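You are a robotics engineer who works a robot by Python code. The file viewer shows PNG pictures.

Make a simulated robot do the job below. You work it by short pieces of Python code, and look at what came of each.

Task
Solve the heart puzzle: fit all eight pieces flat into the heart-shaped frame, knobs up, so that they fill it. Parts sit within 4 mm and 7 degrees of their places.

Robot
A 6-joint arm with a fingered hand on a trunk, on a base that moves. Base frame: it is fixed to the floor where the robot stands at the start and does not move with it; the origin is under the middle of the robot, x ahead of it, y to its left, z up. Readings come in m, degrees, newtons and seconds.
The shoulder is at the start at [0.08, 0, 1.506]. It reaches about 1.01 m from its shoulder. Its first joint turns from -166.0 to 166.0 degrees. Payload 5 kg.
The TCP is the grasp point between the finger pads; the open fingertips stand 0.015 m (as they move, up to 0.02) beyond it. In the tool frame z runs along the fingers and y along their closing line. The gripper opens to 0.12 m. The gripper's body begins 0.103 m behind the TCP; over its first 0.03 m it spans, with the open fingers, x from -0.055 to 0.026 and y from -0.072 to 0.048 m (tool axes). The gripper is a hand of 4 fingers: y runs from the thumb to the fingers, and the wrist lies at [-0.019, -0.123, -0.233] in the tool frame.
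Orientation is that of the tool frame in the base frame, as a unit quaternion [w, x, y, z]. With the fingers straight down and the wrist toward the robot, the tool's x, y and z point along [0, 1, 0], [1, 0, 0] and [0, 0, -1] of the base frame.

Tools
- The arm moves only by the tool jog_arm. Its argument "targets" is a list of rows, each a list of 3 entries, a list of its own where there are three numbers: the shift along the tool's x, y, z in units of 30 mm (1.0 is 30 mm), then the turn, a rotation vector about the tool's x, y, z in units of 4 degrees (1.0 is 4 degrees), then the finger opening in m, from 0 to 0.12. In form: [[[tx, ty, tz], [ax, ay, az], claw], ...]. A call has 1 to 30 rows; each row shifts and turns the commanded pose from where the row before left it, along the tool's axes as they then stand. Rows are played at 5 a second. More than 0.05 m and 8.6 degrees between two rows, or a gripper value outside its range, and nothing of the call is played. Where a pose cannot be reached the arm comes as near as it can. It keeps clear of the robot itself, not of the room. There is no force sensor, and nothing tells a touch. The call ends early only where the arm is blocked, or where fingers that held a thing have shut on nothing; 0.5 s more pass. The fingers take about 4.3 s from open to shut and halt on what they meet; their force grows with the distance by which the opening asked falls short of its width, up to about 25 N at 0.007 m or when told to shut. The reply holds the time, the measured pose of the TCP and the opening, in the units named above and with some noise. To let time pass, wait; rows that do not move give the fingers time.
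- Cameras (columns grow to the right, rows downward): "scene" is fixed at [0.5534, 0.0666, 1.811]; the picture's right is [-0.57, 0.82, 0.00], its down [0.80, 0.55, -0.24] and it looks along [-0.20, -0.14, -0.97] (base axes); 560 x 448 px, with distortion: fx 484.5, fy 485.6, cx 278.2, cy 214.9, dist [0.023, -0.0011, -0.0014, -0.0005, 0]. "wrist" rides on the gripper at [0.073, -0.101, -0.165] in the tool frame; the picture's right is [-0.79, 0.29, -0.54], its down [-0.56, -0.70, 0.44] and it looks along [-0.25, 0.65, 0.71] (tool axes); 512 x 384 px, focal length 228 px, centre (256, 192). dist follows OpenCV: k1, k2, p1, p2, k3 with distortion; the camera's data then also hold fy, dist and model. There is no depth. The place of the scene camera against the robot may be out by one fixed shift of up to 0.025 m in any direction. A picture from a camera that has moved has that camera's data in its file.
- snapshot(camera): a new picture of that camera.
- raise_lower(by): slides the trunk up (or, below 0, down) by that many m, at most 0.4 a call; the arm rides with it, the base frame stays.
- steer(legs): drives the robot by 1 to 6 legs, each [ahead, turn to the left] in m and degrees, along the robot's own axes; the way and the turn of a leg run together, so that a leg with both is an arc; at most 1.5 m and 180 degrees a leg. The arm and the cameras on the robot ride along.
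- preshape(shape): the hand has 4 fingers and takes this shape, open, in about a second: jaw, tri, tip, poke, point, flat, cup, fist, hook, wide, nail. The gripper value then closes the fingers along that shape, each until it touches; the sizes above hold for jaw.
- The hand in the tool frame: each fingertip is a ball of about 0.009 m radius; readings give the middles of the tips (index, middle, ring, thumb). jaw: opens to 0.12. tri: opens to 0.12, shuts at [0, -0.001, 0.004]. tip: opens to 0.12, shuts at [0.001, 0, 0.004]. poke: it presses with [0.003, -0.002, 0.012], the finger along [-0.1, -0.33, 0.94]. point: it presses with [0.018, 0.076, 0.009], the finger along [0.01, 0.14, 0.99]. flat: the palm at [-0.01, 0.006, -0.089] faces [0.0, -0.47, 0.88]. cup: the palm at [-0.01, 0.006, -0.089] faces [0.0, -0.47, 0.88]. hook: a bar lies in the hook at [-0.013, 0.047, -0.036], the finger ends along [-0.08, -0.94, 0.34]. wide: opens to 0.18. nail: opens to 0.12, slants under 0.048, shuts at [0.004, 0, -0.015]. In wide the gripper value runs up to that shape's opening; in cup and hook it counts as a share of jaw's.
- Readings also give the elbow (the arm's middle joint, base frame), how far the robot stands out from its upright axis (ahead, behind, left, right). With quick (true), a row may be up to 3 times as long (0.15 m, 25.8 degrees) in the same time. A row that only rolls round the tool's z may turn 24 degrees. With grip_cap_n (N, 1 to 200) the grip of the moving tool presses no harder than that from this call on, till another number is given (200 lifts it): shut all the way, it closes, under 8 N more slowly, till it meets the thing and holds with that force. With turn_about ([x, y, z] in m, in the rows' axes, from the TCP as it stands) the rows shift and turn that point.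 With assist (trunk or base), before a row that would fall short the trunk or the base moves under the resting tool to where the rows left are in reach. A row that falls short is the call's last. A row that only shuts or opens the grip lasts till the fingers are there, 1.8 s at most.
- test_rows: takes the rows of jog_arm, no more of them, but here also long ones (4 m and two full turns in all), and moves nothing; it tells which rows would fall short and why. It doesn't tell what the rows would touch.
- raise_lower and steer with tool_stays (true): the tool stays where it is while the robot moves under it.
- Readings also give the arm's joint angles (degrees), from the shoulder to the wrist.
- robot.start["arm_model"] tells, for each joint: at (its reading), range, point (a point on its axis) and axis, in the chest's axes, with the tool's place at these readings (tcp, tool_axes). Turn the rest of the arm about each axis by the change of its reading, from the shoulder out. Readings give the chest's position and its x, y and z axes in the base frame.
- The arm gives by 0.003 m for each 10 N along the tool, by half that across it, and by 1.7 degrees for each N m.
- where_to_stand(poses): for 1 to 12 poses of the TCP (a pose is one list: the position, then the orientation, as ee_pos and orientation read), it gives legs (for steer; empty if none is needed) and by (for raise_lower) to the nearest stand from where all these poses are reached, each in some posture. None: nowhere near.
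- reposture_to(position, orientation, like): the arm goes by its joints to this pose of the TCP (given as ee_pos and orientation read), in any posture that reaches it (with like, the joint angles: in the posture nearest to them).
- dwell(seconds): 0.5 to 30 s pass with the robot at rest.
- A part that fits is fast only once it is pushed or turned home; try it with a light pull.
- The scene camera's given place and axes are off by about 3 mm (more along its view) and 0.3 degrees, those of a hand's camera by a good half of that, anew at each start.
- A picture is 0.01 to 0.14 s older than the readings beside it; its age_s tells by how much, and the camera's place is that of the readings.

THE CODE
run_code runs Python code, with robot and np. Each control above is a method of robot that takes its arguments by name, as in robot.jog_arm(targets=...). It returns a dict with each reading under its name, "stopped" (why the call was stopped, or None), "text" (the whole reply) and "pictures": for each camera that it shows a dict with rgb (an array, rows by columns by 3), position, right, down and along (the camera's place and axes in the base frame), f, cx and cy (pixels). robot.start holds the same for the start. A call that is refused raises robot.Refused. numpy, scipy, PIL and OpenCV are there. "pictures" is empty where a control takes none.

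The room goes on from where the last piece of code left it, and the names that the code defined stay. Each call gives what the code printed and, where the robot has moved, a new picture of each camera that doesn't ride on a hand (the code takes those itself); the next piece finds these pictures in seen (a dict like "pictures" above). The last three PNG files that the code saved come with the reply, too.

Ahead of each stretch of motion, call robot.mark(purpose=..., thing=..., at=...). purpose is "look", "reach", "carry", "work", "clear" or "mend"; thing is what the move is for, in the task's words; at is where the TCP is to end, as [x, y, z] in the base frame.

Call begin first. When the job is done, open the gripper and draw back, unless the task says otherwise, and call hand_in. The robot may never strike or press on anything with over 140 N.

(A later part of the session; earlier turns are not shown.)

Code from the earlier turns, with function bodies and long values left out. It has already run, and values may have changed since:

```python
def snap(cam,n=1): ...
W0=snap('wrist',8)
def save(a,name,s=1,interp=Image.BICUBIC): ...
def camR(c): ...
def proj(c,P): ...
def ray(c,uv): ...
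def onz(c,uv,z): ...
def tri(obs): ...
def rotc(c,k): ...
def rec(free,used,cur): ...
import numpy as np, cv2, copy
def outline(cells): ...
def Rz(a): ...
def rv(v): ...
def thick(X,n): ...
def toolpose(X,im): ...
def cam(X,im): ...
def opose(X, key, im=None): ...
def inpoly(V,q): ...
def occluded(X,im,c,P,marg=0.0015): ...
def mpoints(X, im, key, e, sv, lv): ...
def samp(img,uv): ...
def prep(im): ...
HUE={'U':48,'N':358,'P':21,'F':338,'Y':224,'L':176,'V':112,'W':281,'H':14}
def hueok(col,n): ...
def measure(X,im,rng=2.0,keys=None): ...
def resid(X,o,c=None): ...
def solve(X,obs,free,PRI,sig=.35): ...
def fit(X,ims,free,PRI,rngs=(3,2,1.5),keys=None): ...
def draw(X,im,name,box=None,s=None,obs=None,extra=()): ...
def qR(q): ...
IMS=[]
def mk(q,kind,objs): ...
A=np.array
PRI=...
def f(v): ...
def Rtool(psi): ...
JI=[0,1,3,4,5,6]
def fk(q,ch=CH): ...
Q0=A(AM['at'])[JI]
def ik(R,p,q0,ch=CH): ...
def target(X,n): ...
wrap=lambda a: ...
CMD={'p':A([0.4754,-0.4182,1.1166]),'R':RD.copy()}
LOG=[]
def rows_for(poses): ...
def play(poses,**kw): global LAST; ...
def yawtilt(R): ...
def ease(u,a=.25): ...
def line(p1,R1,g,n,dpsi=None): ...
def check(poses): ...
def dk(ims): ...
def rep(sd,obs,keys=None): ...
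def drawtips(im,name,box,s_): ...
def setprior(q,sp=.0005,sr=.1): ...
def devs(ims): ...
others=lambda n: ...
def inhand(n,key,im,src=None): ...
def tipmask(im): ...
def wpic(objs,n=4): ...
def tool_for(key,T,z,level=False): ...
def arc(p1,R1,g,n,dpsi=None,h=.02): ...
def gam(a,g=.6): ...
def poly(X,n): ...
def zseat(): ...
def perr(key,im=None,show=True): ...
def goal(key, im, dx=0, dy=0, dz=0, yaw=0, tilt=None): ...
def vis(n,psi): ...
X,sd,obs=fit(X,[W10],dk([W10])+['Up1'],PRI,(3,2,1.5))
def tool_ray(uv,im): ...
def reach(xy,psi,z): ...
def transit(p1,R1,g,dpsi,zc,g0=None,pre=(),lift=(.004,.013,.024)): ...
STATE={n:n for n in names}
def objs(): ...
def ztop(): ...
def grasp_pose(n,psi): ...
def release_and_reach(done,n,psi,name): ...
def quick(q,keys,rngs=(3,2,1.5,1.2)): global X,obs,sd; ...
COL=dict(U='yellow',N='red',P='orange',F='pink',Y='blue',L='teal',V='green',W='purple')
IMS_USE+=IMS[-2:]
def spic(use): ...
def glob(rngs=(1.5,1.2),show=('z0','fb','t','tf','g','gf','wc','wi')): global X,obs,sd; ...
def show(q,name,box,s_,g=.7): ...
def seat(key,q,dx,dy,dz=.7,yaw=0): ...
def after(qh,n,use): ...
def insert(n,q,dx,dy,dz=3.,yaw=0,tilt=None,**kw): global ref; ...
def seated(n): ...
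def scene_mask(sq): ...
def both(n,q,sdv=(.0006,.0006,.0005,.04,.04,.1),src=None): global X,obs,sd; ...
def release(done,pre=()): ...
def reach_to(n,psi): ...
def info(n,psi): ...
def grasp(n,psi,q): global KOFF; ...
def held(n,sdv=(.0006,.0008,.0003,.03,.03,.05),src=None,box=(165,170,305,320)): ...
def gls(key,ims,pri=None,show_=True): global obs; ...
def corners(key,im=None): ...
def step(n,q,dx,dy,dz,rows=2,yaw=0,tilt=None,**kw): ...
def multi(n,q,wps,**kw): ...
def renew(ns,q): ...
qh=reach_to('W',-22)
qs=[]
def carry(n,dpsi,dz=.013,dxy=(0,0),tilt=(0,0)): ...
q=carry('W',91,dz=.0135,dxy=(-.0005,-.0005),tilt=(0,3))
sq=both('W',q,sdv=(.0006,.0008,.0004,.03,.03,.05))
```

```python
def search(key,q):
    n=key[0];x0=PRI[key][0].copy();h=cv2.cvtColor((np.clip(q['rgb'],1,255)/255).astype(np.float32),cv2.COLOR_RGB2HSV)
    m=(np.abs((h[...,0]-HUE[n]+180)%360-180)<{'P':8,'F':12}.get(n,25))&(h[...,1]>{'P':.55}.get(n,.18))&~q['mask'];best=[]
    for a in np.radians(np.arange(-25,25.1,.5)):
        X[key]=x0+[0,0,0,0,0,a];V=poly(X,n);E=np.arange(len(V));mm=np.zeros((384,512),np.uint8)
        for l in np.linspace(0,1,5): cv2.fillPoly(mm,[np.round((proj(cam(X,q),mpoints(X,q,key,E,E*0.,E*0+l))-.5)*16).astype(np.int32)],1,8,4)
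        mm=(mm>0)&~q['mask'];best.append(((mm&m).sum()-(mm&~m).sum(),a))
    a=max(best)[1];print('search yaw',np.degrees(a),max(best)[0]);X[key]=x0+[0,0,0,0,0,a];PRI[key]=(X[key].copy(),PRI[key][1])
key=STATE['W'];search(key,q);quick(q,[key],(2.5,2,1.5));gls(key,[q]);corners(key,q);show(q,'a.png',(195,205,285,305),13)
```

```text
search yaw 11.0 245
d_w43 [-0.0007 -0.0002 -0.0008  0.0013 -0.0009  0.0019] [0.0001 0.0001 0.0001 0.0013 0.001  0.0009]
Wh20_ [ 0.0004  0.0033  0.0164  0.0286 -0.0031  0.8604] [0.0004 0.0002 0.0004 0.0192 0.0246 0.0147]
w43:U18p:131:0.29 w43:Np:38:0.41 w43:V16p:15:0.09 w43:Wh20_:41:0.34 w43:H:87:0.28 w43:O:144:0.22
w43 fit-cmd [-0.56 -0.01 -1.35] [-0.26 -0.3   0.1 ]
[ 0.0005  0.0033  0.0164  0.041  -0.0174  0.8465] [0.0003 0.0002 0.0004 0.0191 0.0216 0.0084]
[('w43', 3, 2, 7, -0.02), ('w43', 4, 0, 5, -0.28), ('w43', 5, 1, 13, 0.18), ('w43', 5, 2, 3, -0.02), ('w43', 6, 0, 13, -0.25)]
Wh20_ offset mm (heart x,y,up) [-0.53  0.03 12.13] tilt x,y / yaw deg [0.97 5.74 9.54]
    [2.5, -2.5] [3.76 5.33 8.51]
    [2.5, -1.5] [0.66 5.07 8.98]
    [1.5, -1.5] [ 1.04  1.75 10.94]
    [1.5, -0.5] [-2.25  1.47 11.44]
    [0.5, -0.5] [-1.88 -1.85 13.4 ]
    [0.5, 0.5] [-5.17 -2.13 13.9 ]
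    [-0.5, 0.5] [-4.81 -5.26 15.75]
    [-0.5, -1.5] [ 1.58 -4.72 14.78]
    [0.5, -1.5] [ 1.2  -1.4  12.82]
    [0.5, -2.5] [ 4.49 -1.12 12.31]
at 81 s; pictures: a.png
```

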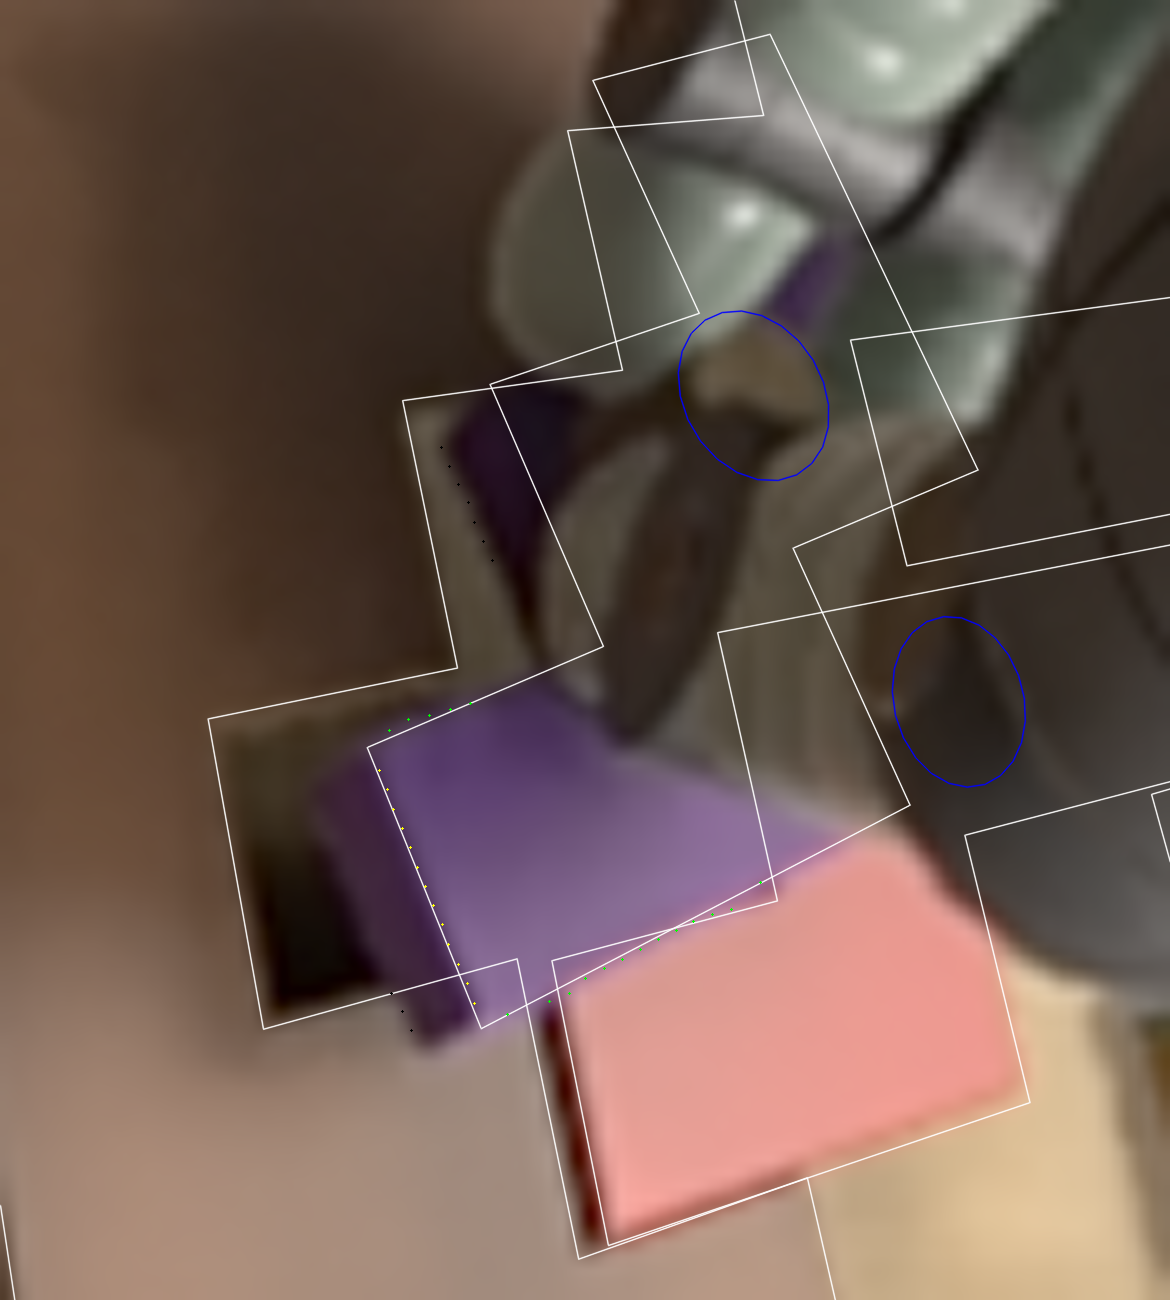

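```python
PRI[key]=(np.r_[X['Wh'][:5],X[key][5]],A([.0006,.0008,.0004,.03,.03,.05]));X['Wh'][5]=X[key][5]
q=multi('W',q,[(-.6,-.3,11.6,4.5,(.5,5)),(-.6,-.6,10.6,0,(0,4.5)),(-.6,-.6,9.8,0,(0,4.5))],src='Wh',sdv=(.0006,.0008,.0004,.03,.03,.05))
show(q,'a.png',(195,205,285,305),13,.5)
```

```text
t 82.1 stopped None pos [0.4477, 0.1948, 0.8755] err mm [0.2 0.5 0.9] deg [-0.03  0.09 -0.18] gap 0.0 
 tips [[0.0121, 0.0087, 0.0055], [-0.0118, 0.0071, 0.0034], [-0.0327, -0.0049, -0.0774], [-0.0012, -0.011, 0.0034]] q [-15.2, -7.6, 0.0, 106.2, 24.1, -71.2, -45.8]
d_w45 [ 0.0014 -0.0011 -0.001   0.0013 -0.0008  0.0004] [0.0001 0.0001 0.0001 0.0013 0.001  0.0009]
Wh21_ [ 0.0004  0.0033  0.0165  0.0372 -0.003   0.8127] [0.0004 0.0002 0.0004 0.0186 0.0262 0.0136]
w45:U18p:98:0.31 w45:Np:35:0.52 w45:V16p:8:0.10 w45:Wh21_:39:0.33 w45:H:100:0.25 w45:O:161:0.19
w45 fit-cmd [ 0.55 -0.11 -0.44] [ 0.03 -0.   -0.13]
Wh21_ offset mm (heart x,y,up) [-0.74 -1.46 10.63] tilt x,y / yaw deg [ 0.85  3.33 -2.18]
[ 0.0007  0.0034  0.0165  0.0399 -0.0252  0.8165] [0.0003 0.0003 0.0004 0.0195 0.0233 0.0102]
[('w45', 3, 2, 7, -0.12), ('w45', 4, 0, 5, 0.02), ('w45', 5, 1, 13, 0.24), ('w45', 6, 0, 9, 0.04)]
Wh21_ offset mm (heart x,y,up) [-0.79 -1.55 10.59] tilt x,y / yaw deg [ 0.12  4.38 -1.96]
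Wh20_ offset mm (heart x,y,up) [-0.86 -1.57 10.71] tilt x,y / yaw deg [ 0.53  4.08 -0.25]
    [2.5, -2.5] [-1.9  -2.54  8.32]
    [2.5, -1.5] [-1.25 -2.55  8.33]
    [1.5, -1.5] [-1.18 -1.87  9.86]
    [1.5, -0.5] [-0.5  -1.88  9.87]
    [0.5, -0.5] [-0.43 -1.2  11.4 ]
    [0.5, 0.5] [ 0.26 -1.21 11.41]
    [-0.5, 0.5] [ 0.32 -0.57 12.85]
    [-0.5, -1.5] [-1.01 -0.54 12.82]
    [0.5, -1.5] [-1.08 -1.23 11.3 ]
    [0.5, -2.5] [-1.76 -1.21 11.28]
at 82 s; pictures: scene, a.png
```

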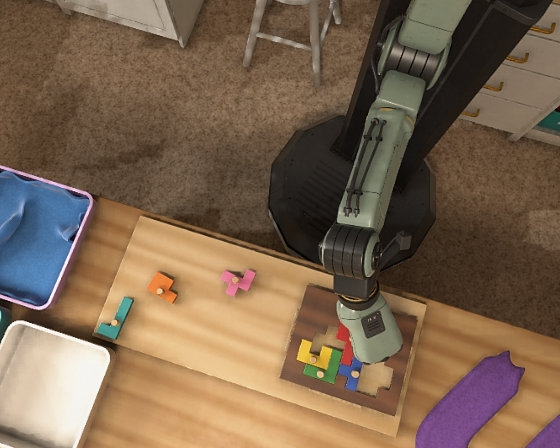

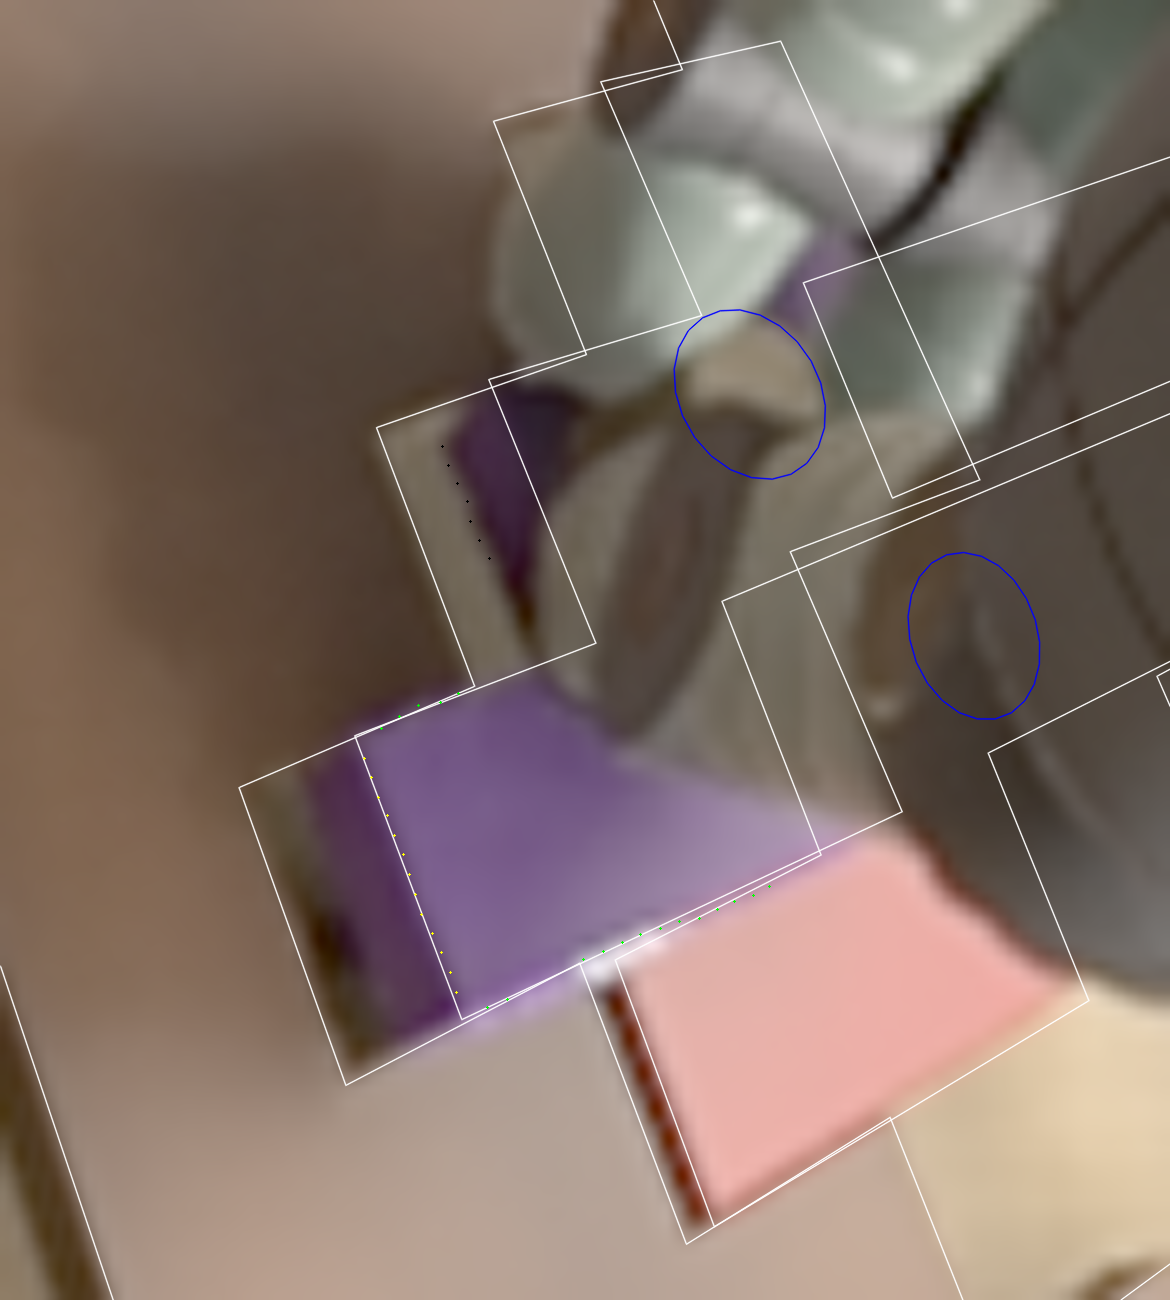

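```python
q=multi('W',q,[(-.5,-.4,10,-.6,(0,4.4)),(-.5,-.4,8.6,-.6,(0,4.4)),(-.4,-.4,6.6,-.6,(0,4.2))])
show(q,'a.png',(195,205,285,305),13,.5)
```

```text
t 82.9 stopped None pos [0.4458, 0.1931, 0.8714] err mm [-0.5 -1.1  0.8] deg [-0.24  0.17 -0.12] gap 0.0 
 tips [[0.0121, 0.0087, 0.0055], [-0.0118, 0.0071, 0.0034], [-0.0327, -0.0049, -0.0774], [-0.0012, -0.011, 0.0034]] q [-14.8, -7.4, 0.0, 105.4, 25.0, -71.4, -48.0]
d_w46 [ 0.0004 -0.0002 -0.0008  0.0003 -0.0006 -0.0007] [0.0001 0.0001 0.0001 0.0012 0.001  0.0009]
Wh22_ [ 0.0002  0.0032  0.0164  0.0561 -0.0536  0.7964] [0.0003 0.0002 0.0004 0.0198 0.0255 0.0136]
w46:U18p:107:0.35 w46:Np:31:0.42 w46:V16p:8:0.19 w46:Wh22_:36:0.33 w46:H:108:0.29 w46:O:162:0.28
w46 fit-cmd [ 0.53 -0.72 -0.05] [-0.19 -0.06  0.03]
Wh22_ offset mm (heart x,y,up) [-2.12 -0.56  7.24] tilt x,y / yaw deg [-0.53  6.25 -1.59]
[ 0.0003  0.0033  0.0164  0.0831 -0.0764  0.7765] [0.0003 0.0002 0.0004 0.0176 0.0227 0.007 ]
[('w46', 3, 2, 5, 0.15), ('w46', 4, 0, 5, 0.04), ('w46', 5, 1, 13, 0.06), ('w46', 6, 5, 14, 0.14)]
Wh22_ offset mm (heart x,y,up) [-2.68 -0.49  7.26] tilt x,y / yaw deg [-0.4   8.25 -2.75]
Wh21_ offset mm (heart x,y,up) [-1.07 -0.19  6.98] tilt x,y / yaw deg [-0.04  4.43 -0.44]
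    [2.5, -2.5] [-4.4  -1.88  3.35]
    [2.5, -1.5] [-3.51 -1.9   3.15]
    [1.5, -1.5] [-3.28 -0.93  6.02]
    [1.5, -0.5] [-2.34 -0.96  5.81]
    [0.5, -0.5] [-2.11  0.01  8.67]
    [0.5, 0.5] [-1.16 -0.02  8.46]
    [-0.5, 0.5] [-0.95  0.89 11.16]
    [-0.5, -1.5] [-2.78  0.94 11.57]
    [0.5, -1.5] [-3.01 -0.03  8.7 ]
    [0.5, -2.5] [-3.96 -0.    8.91]
at 83 s; pictures: scene, a.png
```

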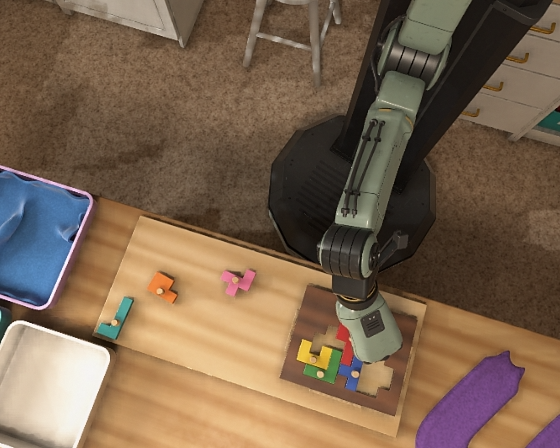

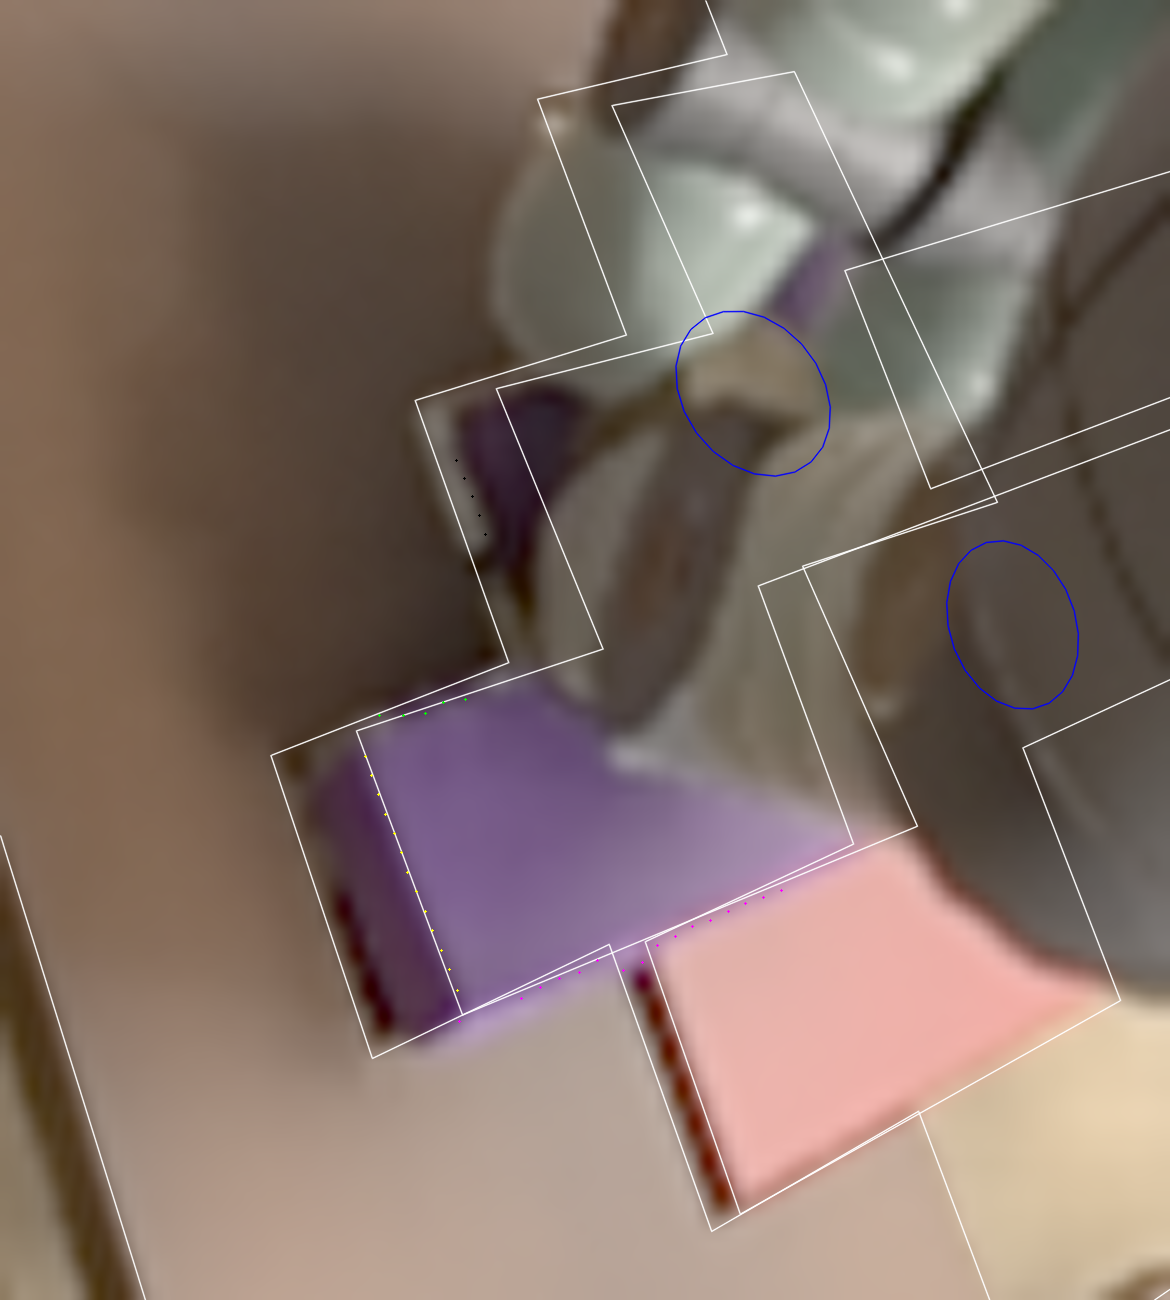

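```python
key=STATE['W'];X[key]=(X[key]+X['Wh21_'])/2;perr(key,q)
q=multi('W',q,[(-.05,-.4,7,-.8,(0,5.6)),(0,-.4,5.8,-.7,(0,4.8)),(0,-.4,4.6,-.7,(0,4.))],sdv=(.0003,.0003,.0003,.015,.015,.03))
show(q,'a.png',(195,205,285,305),13,.5)
```

```text
Wh22_ offset mm (heart x,y,up) [-1.88 -0.34  7.11] tilt x,y / yaw deg [-0.2   6.34 -1.59]
t 83.8 stopped None pos [0.4465, 0.1947, 0.8701] err mm [ 0.3 -0.3  2. ] deg [-0.28 -0.21 -0.17] gap 0.0001 
 tips [[0.0121, 0.0087, 0.0055], [-0.0118, 0.0059, 0.0038], [-0.0327, -0.0049, -0.0774], [-0.0008, -0.0111, 0.0028]] q [-13.2, -7.2, 0.0, 104.4, 28.3, -71.7, -50.3]
d_w47 [-0.001   0.0008 -0.0003  0.002  -0.0004  0.0009] [0.0001 0.0001 0.0001 0.0013 0.001  0.0009]
Wh23_ [ 0.0005  0.003   0.0166  0.0608 -0.0505  0.7822] [0.0003 0.0002 0.0003 0.014  0.0142 0.0113]
w47:U18p:112:0.35 w47:Np:27:0.47 w47:V16p:6:0.07 w47:Wh23_:35:0.36 w47:H:96:0.24 w47:O:156:0.19
w47 fit-cmd [ 0.01 -0.58  1.5 ] [-0.16 -0.36 -0.07]
Wh23_ offset mm (heart x,y,up) [0.03 0.18 6.01] tilt x,y / yaw deg [-0.35  4.02 -1.62]
[ 0.0006  0.003   0.0166  0.0648 -0.0511  0.7851] [0.0002 0.0002 0.0003 0.0135 0.0137 0.0072]
[('w47', 4, 0, 5, -0.02), ('w47', 5, 1, 13, -0.1), ('w47', 5, 2, 7, -0.34), ('w47', 6, 5, 8, -0.57)]
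Wh23_ offset mm (heart x,y,up) [0.01 0.26 6.02] tilt x,y / yaw deg [-0.21  4.21 -1.46]
Wh22_ offset mm (heart x,y,up) [ 0.26 -0.08  6.16] tilt x,y / yaw deg [-0.31  4.06 -0.81]
    [2.5, -2.5] [-0.83 -0.48  4.  ]
    [2.5, -1.5] [-0.35 -0.49  3.91]
    [1.5, -1.5] [-0.29  0.02  5.38]
    [1.5, -0.5] [0.22 0.02 5.29]
    [0.5, -0.5] [0.28 0.53 6.75]
    [0.5, 0.5] [0.78 0.52 6.66]
    [-0.5, 0.5] [0.84 1.   8.04]
    [-0.5, -1.5] [-0.14  1.01  8.22]
    [0.5, -1.5] [-0.2   0.5   6.75]
    [0.5, -2.5] [-0.71  0.51  6.85]
at 84 s; pictures: scene, a.png
```

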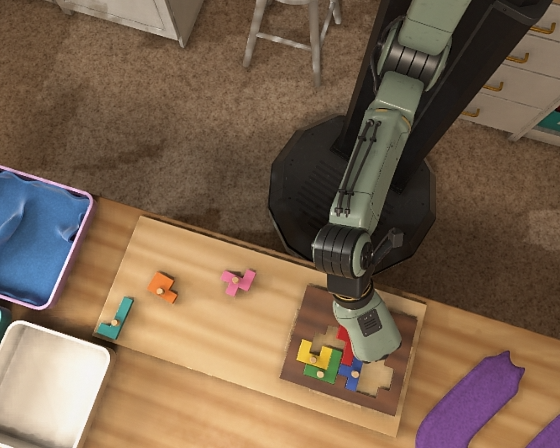

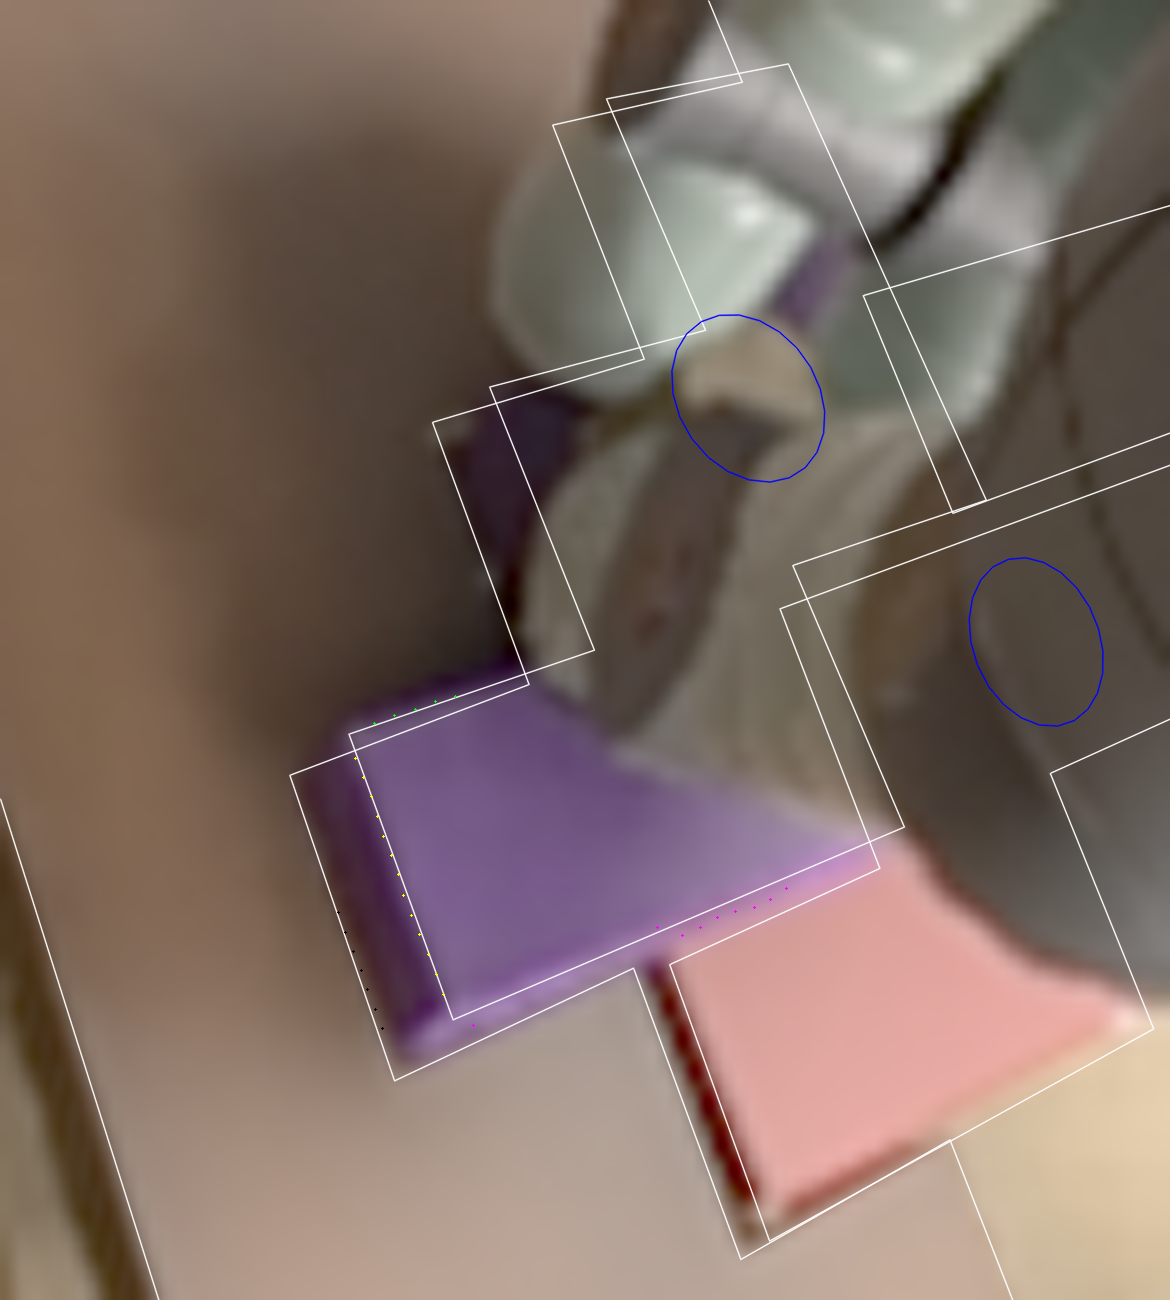

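```python
def multi(n,q,wps,unload=0,**kw):
    key=STATE[n];P=[(*goal(key,q,*w),0.) for w in wps];P=[(p+[0,0,unload*1e-3],R,g) for p,R,g in P]
    t=robot.test_rows(targets=rows_for(P))['text'];assert t.startswith('every row'),t
    play(P);kw.setdefault('src',key);kw.setdefault('sdv',(.0004,.0004,.0004,.02,.02,.05));q=held(n,**kw);gls(STATE[n],[q]);perr(key,q);corners(STATE[n],q);print('chest',LAST['chest position'],LAST['chest axes']);return q
print([(r_['chest position'],r_['chest axes'][2]) for _,r_ in LOG[-4:]])
q=multi('W',q,[(-.2,-.1,6.5,-1.1,(-.2,4.2)),(-.35,-.5,6.2,-.6,(-.2,4.2)),(-.35,-.5,5.3,-.6,(-.2,4.)),(-.3,-.5,4.2,-.6,(-.2,3.4))],unload=1.4)
show(q,'a.png',(195,205,285,305),13,.5)
```

```text
[([0.0002, 0.0001, 1.5052], [0.0002, 0.0001, 1.0]), ([0.0004, 0.0002, 1.5055], [0.0004, 0.0001, 1.0]), ([-0.0005, 0.0, 1.5056], [-0.0003, 0.0, 1.0]), ([-0.001, -0.0004, 1.5046], [-0.0005, -0.0003, 1.0])]
t 84.9 stopped None pos [0.4454, 0.1934, 0.8692] err mm [-1.8 -1.2  1.6] deg [ 0.01 -0.04 -0.07] gap 0.0001 
 tips [[0.0121, 0.0087, 0.0055], [-0.0113, 0.0055, 0.0026], [-0.0327, -0.0049, -0.0774], [-0.0008, -0.0111, 0.0028]] q [-12.2, -6.8, 0.0, 103.6, 30.1, -72.5, -52.0]
d_w48 [ 0.0003 -0.0005 -0.001   0.0022 -0.0004  0.0012] [0.0001 0.0001 0.0001 0.0013 0.001  0.0009]
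Wh24_ [ 0.0005  0.0029  0.0166  0.0678 -0.0519  0.7631] [0.0004 0.0002 0.0004 0.0178 0.0183 0.0138]
w48:U18p:118:0.34 w48:Np:39:0.60 w48:V16p:7:0.09 w48:Wh24_:37:0.31 w48:H:81:0.25 w48:O:155:0.17
w48 fit-cmd [-0.6  -1.06  2.09] [ 0.02 -0.17  0.09]
Wh24_ offset mm (heart x,y,up) [-0.66  0.39  6.16] tilt x,y / yaw deg [-0.04  3.33 -1.7 ]
[ 0.0005  0.0028  0.0166  0.0696 -0.0528  0.7628] [0.0003 0.0002 0.0004 0.0166 0.0175 0.0065]
[('w48', 4, 0, 6, -0.07), ('w48', 5, 1, 13, -0.03), ('w48', 5, 2, 7, -0.05), ('w48', 6, 5, 11, -0.49)]
Wh24_ offset mm (heart x,y,up) [-0.73  0.41  6.18] tilt x,y / yaw deg [-0.    3.44 -1.72]
Wh23_ offset mm (heart x,y,up) [-0.48  0.28  6.19] tilt x,y / yaw deg [-0.1   3.17 -0.44]
    [2.5, -2.5] [-1.67 -0.46  4.44]
    [2.5, -1.5] [-1.11 -0.46  4.43]
    [1.5, -1.5] [-1.06  0.13  5.62]
    [1.5, -0.5] [-0.46  0.12  5.6 ]
    [0.5, -0.5] [-0.42  0.72  6.8 ]
    [0.5, 0.5] [0.18 0.71 6.78]
    [-0.5, 0.5] [0.22 1.28 7.91]
    [-0.5, -1.5] [-0.94  1.3   7.95]
    [0.5, -1.5] [-0.99  0.7   6.75]
    [0.5, -2.5] [-1.58  0.71  6.77]
chest [-0.0014, -0.0004, 1.5046] [[1.0, 0.0, 0.0008], [0.0, 1.0, 0.0003], [-0.0008, -0.0003, 1.0]]
at 85 s; pictures: scene, a.png
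```

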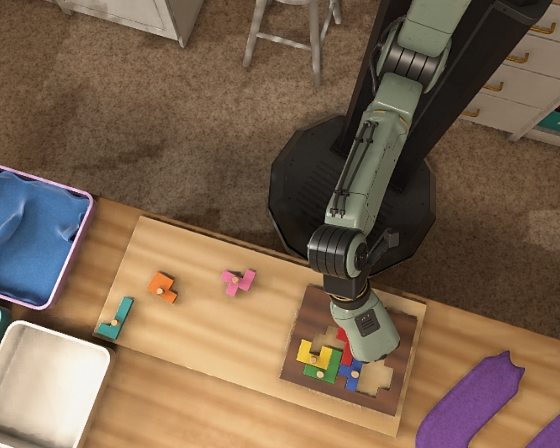

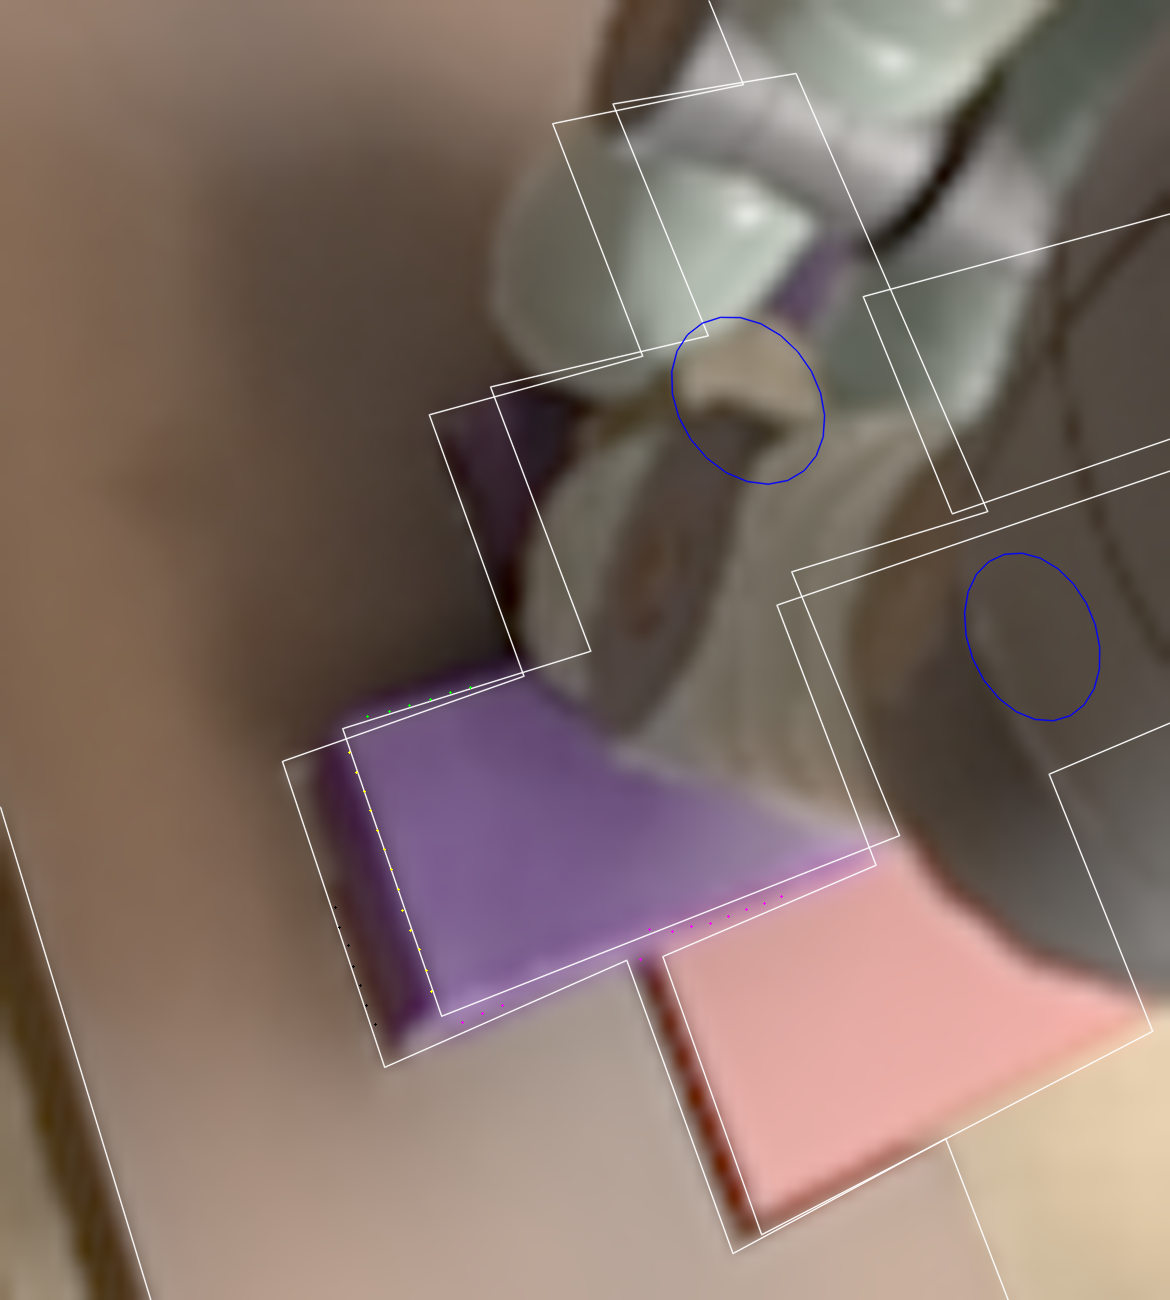

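```python
old=STATE['N'];ks=renew('N',q);sq=mk(snap('scene',10),'scene',[k for k in objs() if k[0]!='W']);sq['mask']=scene_mask(sq)
gls(ks[0],[q]);gls(ks[0],[q,sq]);draw(X,sq,'b.png',(285,305,405,405),9,obs)
prev=[i for i in IMS if i['id'] in('w43','w45','w46','w47')]
for i in prev:
    X['Ntp']=X[old].copy();PRI['Ntp']=(X[old].copy(),A([.001,.001,.02]));j=dict(i);j['objs']=['Ntp' if k==old else k for k in i['objs']];gls('Ntp',[j],show_=False)
save(gam(q['rgb'][225:305,205:285],.5),'a.png',15)
```

```text
[0.4735 0.1831 3.4337] [0.0005 0.0002 0.0082]
[('w48', 2, 0, 7, -0.03), ('w48', 3, 1, 13, -0.07), ('w48', 4, 0, 9, 0.08)]
N25p offset mm (heart x,y,up) [ 0.08 -0.59  0.  ] tilt x,y / yaw deg [ 0.    0.   -0.35]
[0.4736 0.1832 3.4355] [0.0003 0.0002 0.0054]
[('w48', 2, 0, 7, 0.0), ('w48', 3, 1, 13, -0.17), ('w48', 4, 0, 9, 0.04), ('s49', 0, 0, 5, 0.1), ('s49', 4, 5, 5, -0.12), ('s49', 5, 0, 5, -0.06), ('s49', 6, 5, 10, 0.47), ('s49', 7, 0, 5, -0.0)]
N25p offset mm (heart x,y,up) [ 0.1  -0.66  0.  ] tilt x,y / yaw deg [ 0.    0.   -0.24]
Ntp offset mm (heart x,y,up) [-0.3  -0.72  0.  ] tilt x,y / yaw deg [0.   0.   0.03]
Ntp offset mm (heart x,y,up) [ 0.03 -0.82  0.  ] tilt x,y / yaw deg [ 0.    0.   -0.47]
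Ntp offset mm (heart x,y,up) [-0.13 -0.32  0.  ] tilt x,y / yaw deg [0.   0.   1.23]
Ntp offset mm (heart x,y,up) [ 0.62 -0.8   0.  ] tilt x,y / yaw deg [0.   0.   0.29]
at 85 s; pictures: b.png, a.png
```

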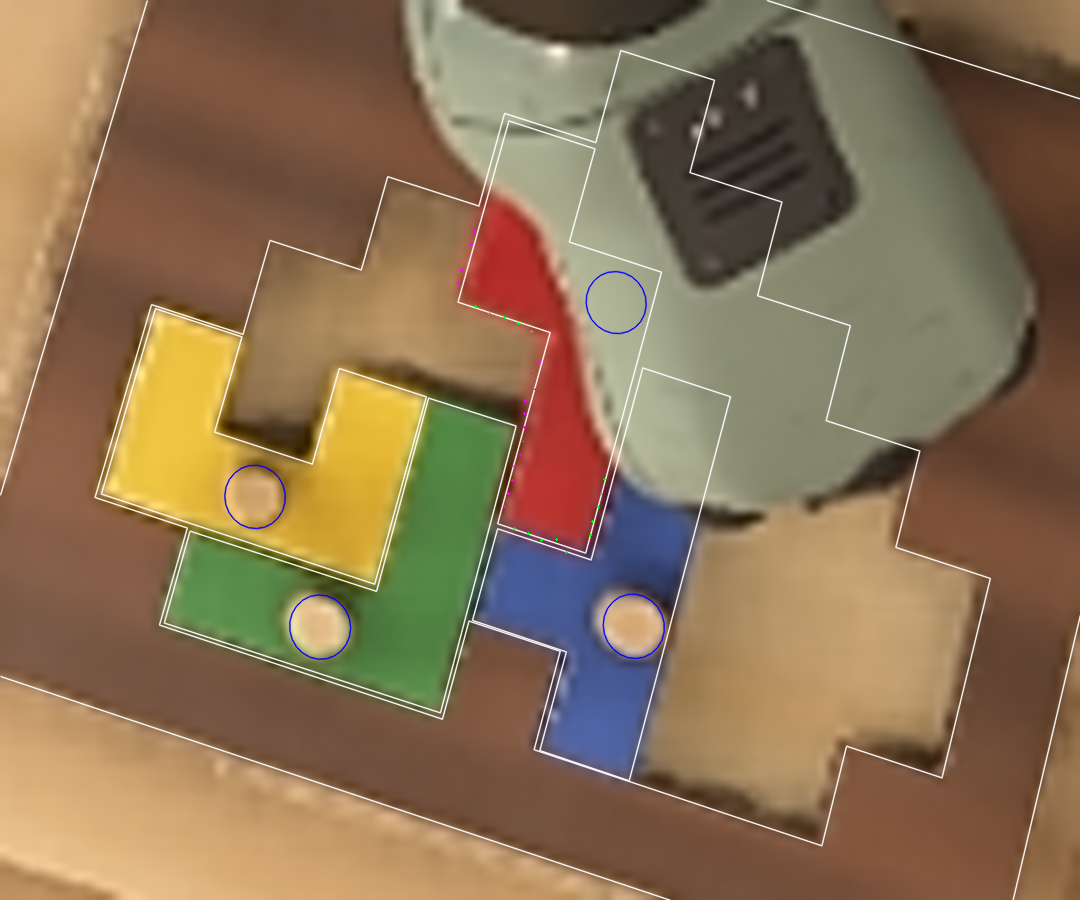

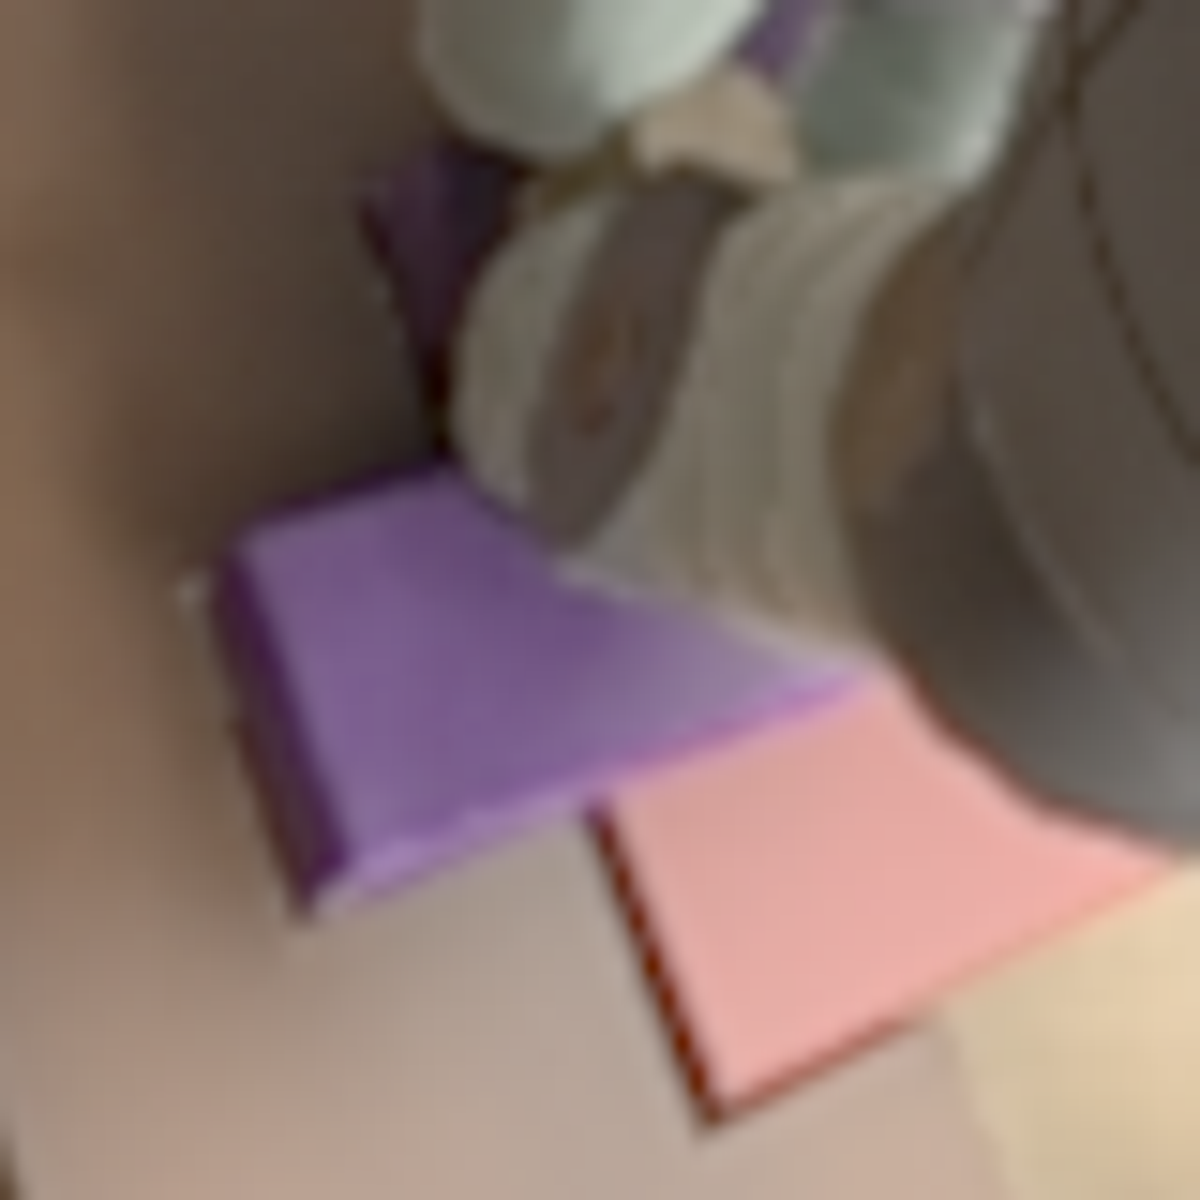

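```python
def multi(n,q,wps,unload=(0,0,0),**kw):
    key=STATE[n];P=[(*goal(key,q,*w),0.) for w in wps];P=[(p+A(unload)*1e-3,R,g) for p,R,g in P]
    t=robot.test_rows(targets=rows_for(P))['text'];assert t.startswith('every row'),t
    play(P);kw.setdefault('src',key);kw.setdefault('sdv',(.0004,.0004,.0004,.02,.02,.05));q=held(n,**kw);gls(STATE[n],[q]);perr(key,q);corners(STATE[n],q);print('chest',LAST['chest position'],LAST['chest axes'][2]);return q
robot.mark(purpose='mend',thing='purple puzzle piece',at=[float(x) for x in CMD['p']+[0,0,-.004]])
q=multi('W',q,[(-.5,-.5,7.3,-1.5,(0,4.2)),(.25,-.7,7.2,.3,(.5,4.8))],unload=(-.9,-.5,2.3))
show(q,'a.png',(195,205,285,305),13,.5)
```

```text
t 85.6 stopped None pos [0.4459, 0.1956, 0.8712] err mm [-1.2 -0.4  0.2] deg [0.01 0.22 0.05] gap 0.0 
 tips [[0.0121, 0.0087, 0.0055], [-0.0116, 0.0054, 0.0045], [-0.0327, -0.0049, -0.0774], [-0.0008, -0.0111, 0.0028]] q [-13.0, -5.8, 0.0, 103.4, 29.1, -74.3, -52.7]
d_w50 [-0.0002  0.0002 -0.0016  0.0002  0.0002  0.0015] [0.0001 0.0001 0.0001 0.0013 0.001  0.0009]
Wh26_ [ 0.0004  0.003   0.0165  0.0742 -0.0563  0.7481] [0.0003 0.0002 0.0004 0.0152 0.0179 0.0127]
w50:U18p:130:0.33 w50:N25p:34:0.15 w50:V16p:9:0.13 w50:Wh26_:43:0.31 w50:H:90:0.22 w50:O:151:0.17
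w50 fit-cmd [ 0.63 -0.43 -0.69] [-0.09  0.06  0.08]
Wh26_ offset mm (heart x,y,up) [ 0.19 -1.12  6.86] tilt x,y / yaw deg [ 0.67  5.18 -0.53]
[ 0.0006  0.0031  0.0165  0.0683 -0.0539  0.7619] [0.0003 0.0002 0.0004 0.0146 0.0171 0.006 ]
[('w50', 3, 2, 6, 0.17), ('w50', 4, 0, 6, -0.22), ('w50', 5, 1, 13, -0.09), ('w50', 6, 5, 16, -0.48)]
Wh26_ offset mm (heart x,y,up) [ 0.53 -1.08  6.84] tilt x,y / yaw deg [0.57 4.84 0.26]
Wh24_ offset mm (heart x,y,up) [ 0.26 -0.94  6.71] tilt x,y / yaw deg [0.67 4.84 0.31]
    [2.5, -2.5] [ 0.55 -0.93  4.07]
    [2.5, -1.5] [ 0.47 -0.93  4.26]
    [1.5, -1.5] [ 0.54 -1.03  5.94]
    [1.5, -0.5] [ 0.46 -1.04  6.15]
    [0.5, -0.5] [ 0.53 -1.14  7.83]
    [0.5, 0.5] [ 0.44 -1.14  8.03]
    [-0.5, 0.5] [ 0.51 -1.23  9.62]
    [-0.5, -1.5] [ 0.67 -1.23  9.23]
    [0.5, -1.5] [ 0.6  -1.13  7.54]
    [0.5, -2.5] [ 0.68 -1.13  7.34]
chest [-0.0002, 0.0004, 1.5063] [0.0002, 0.0002, 1.0]
at 86 s; pictures: scene, a.png
```

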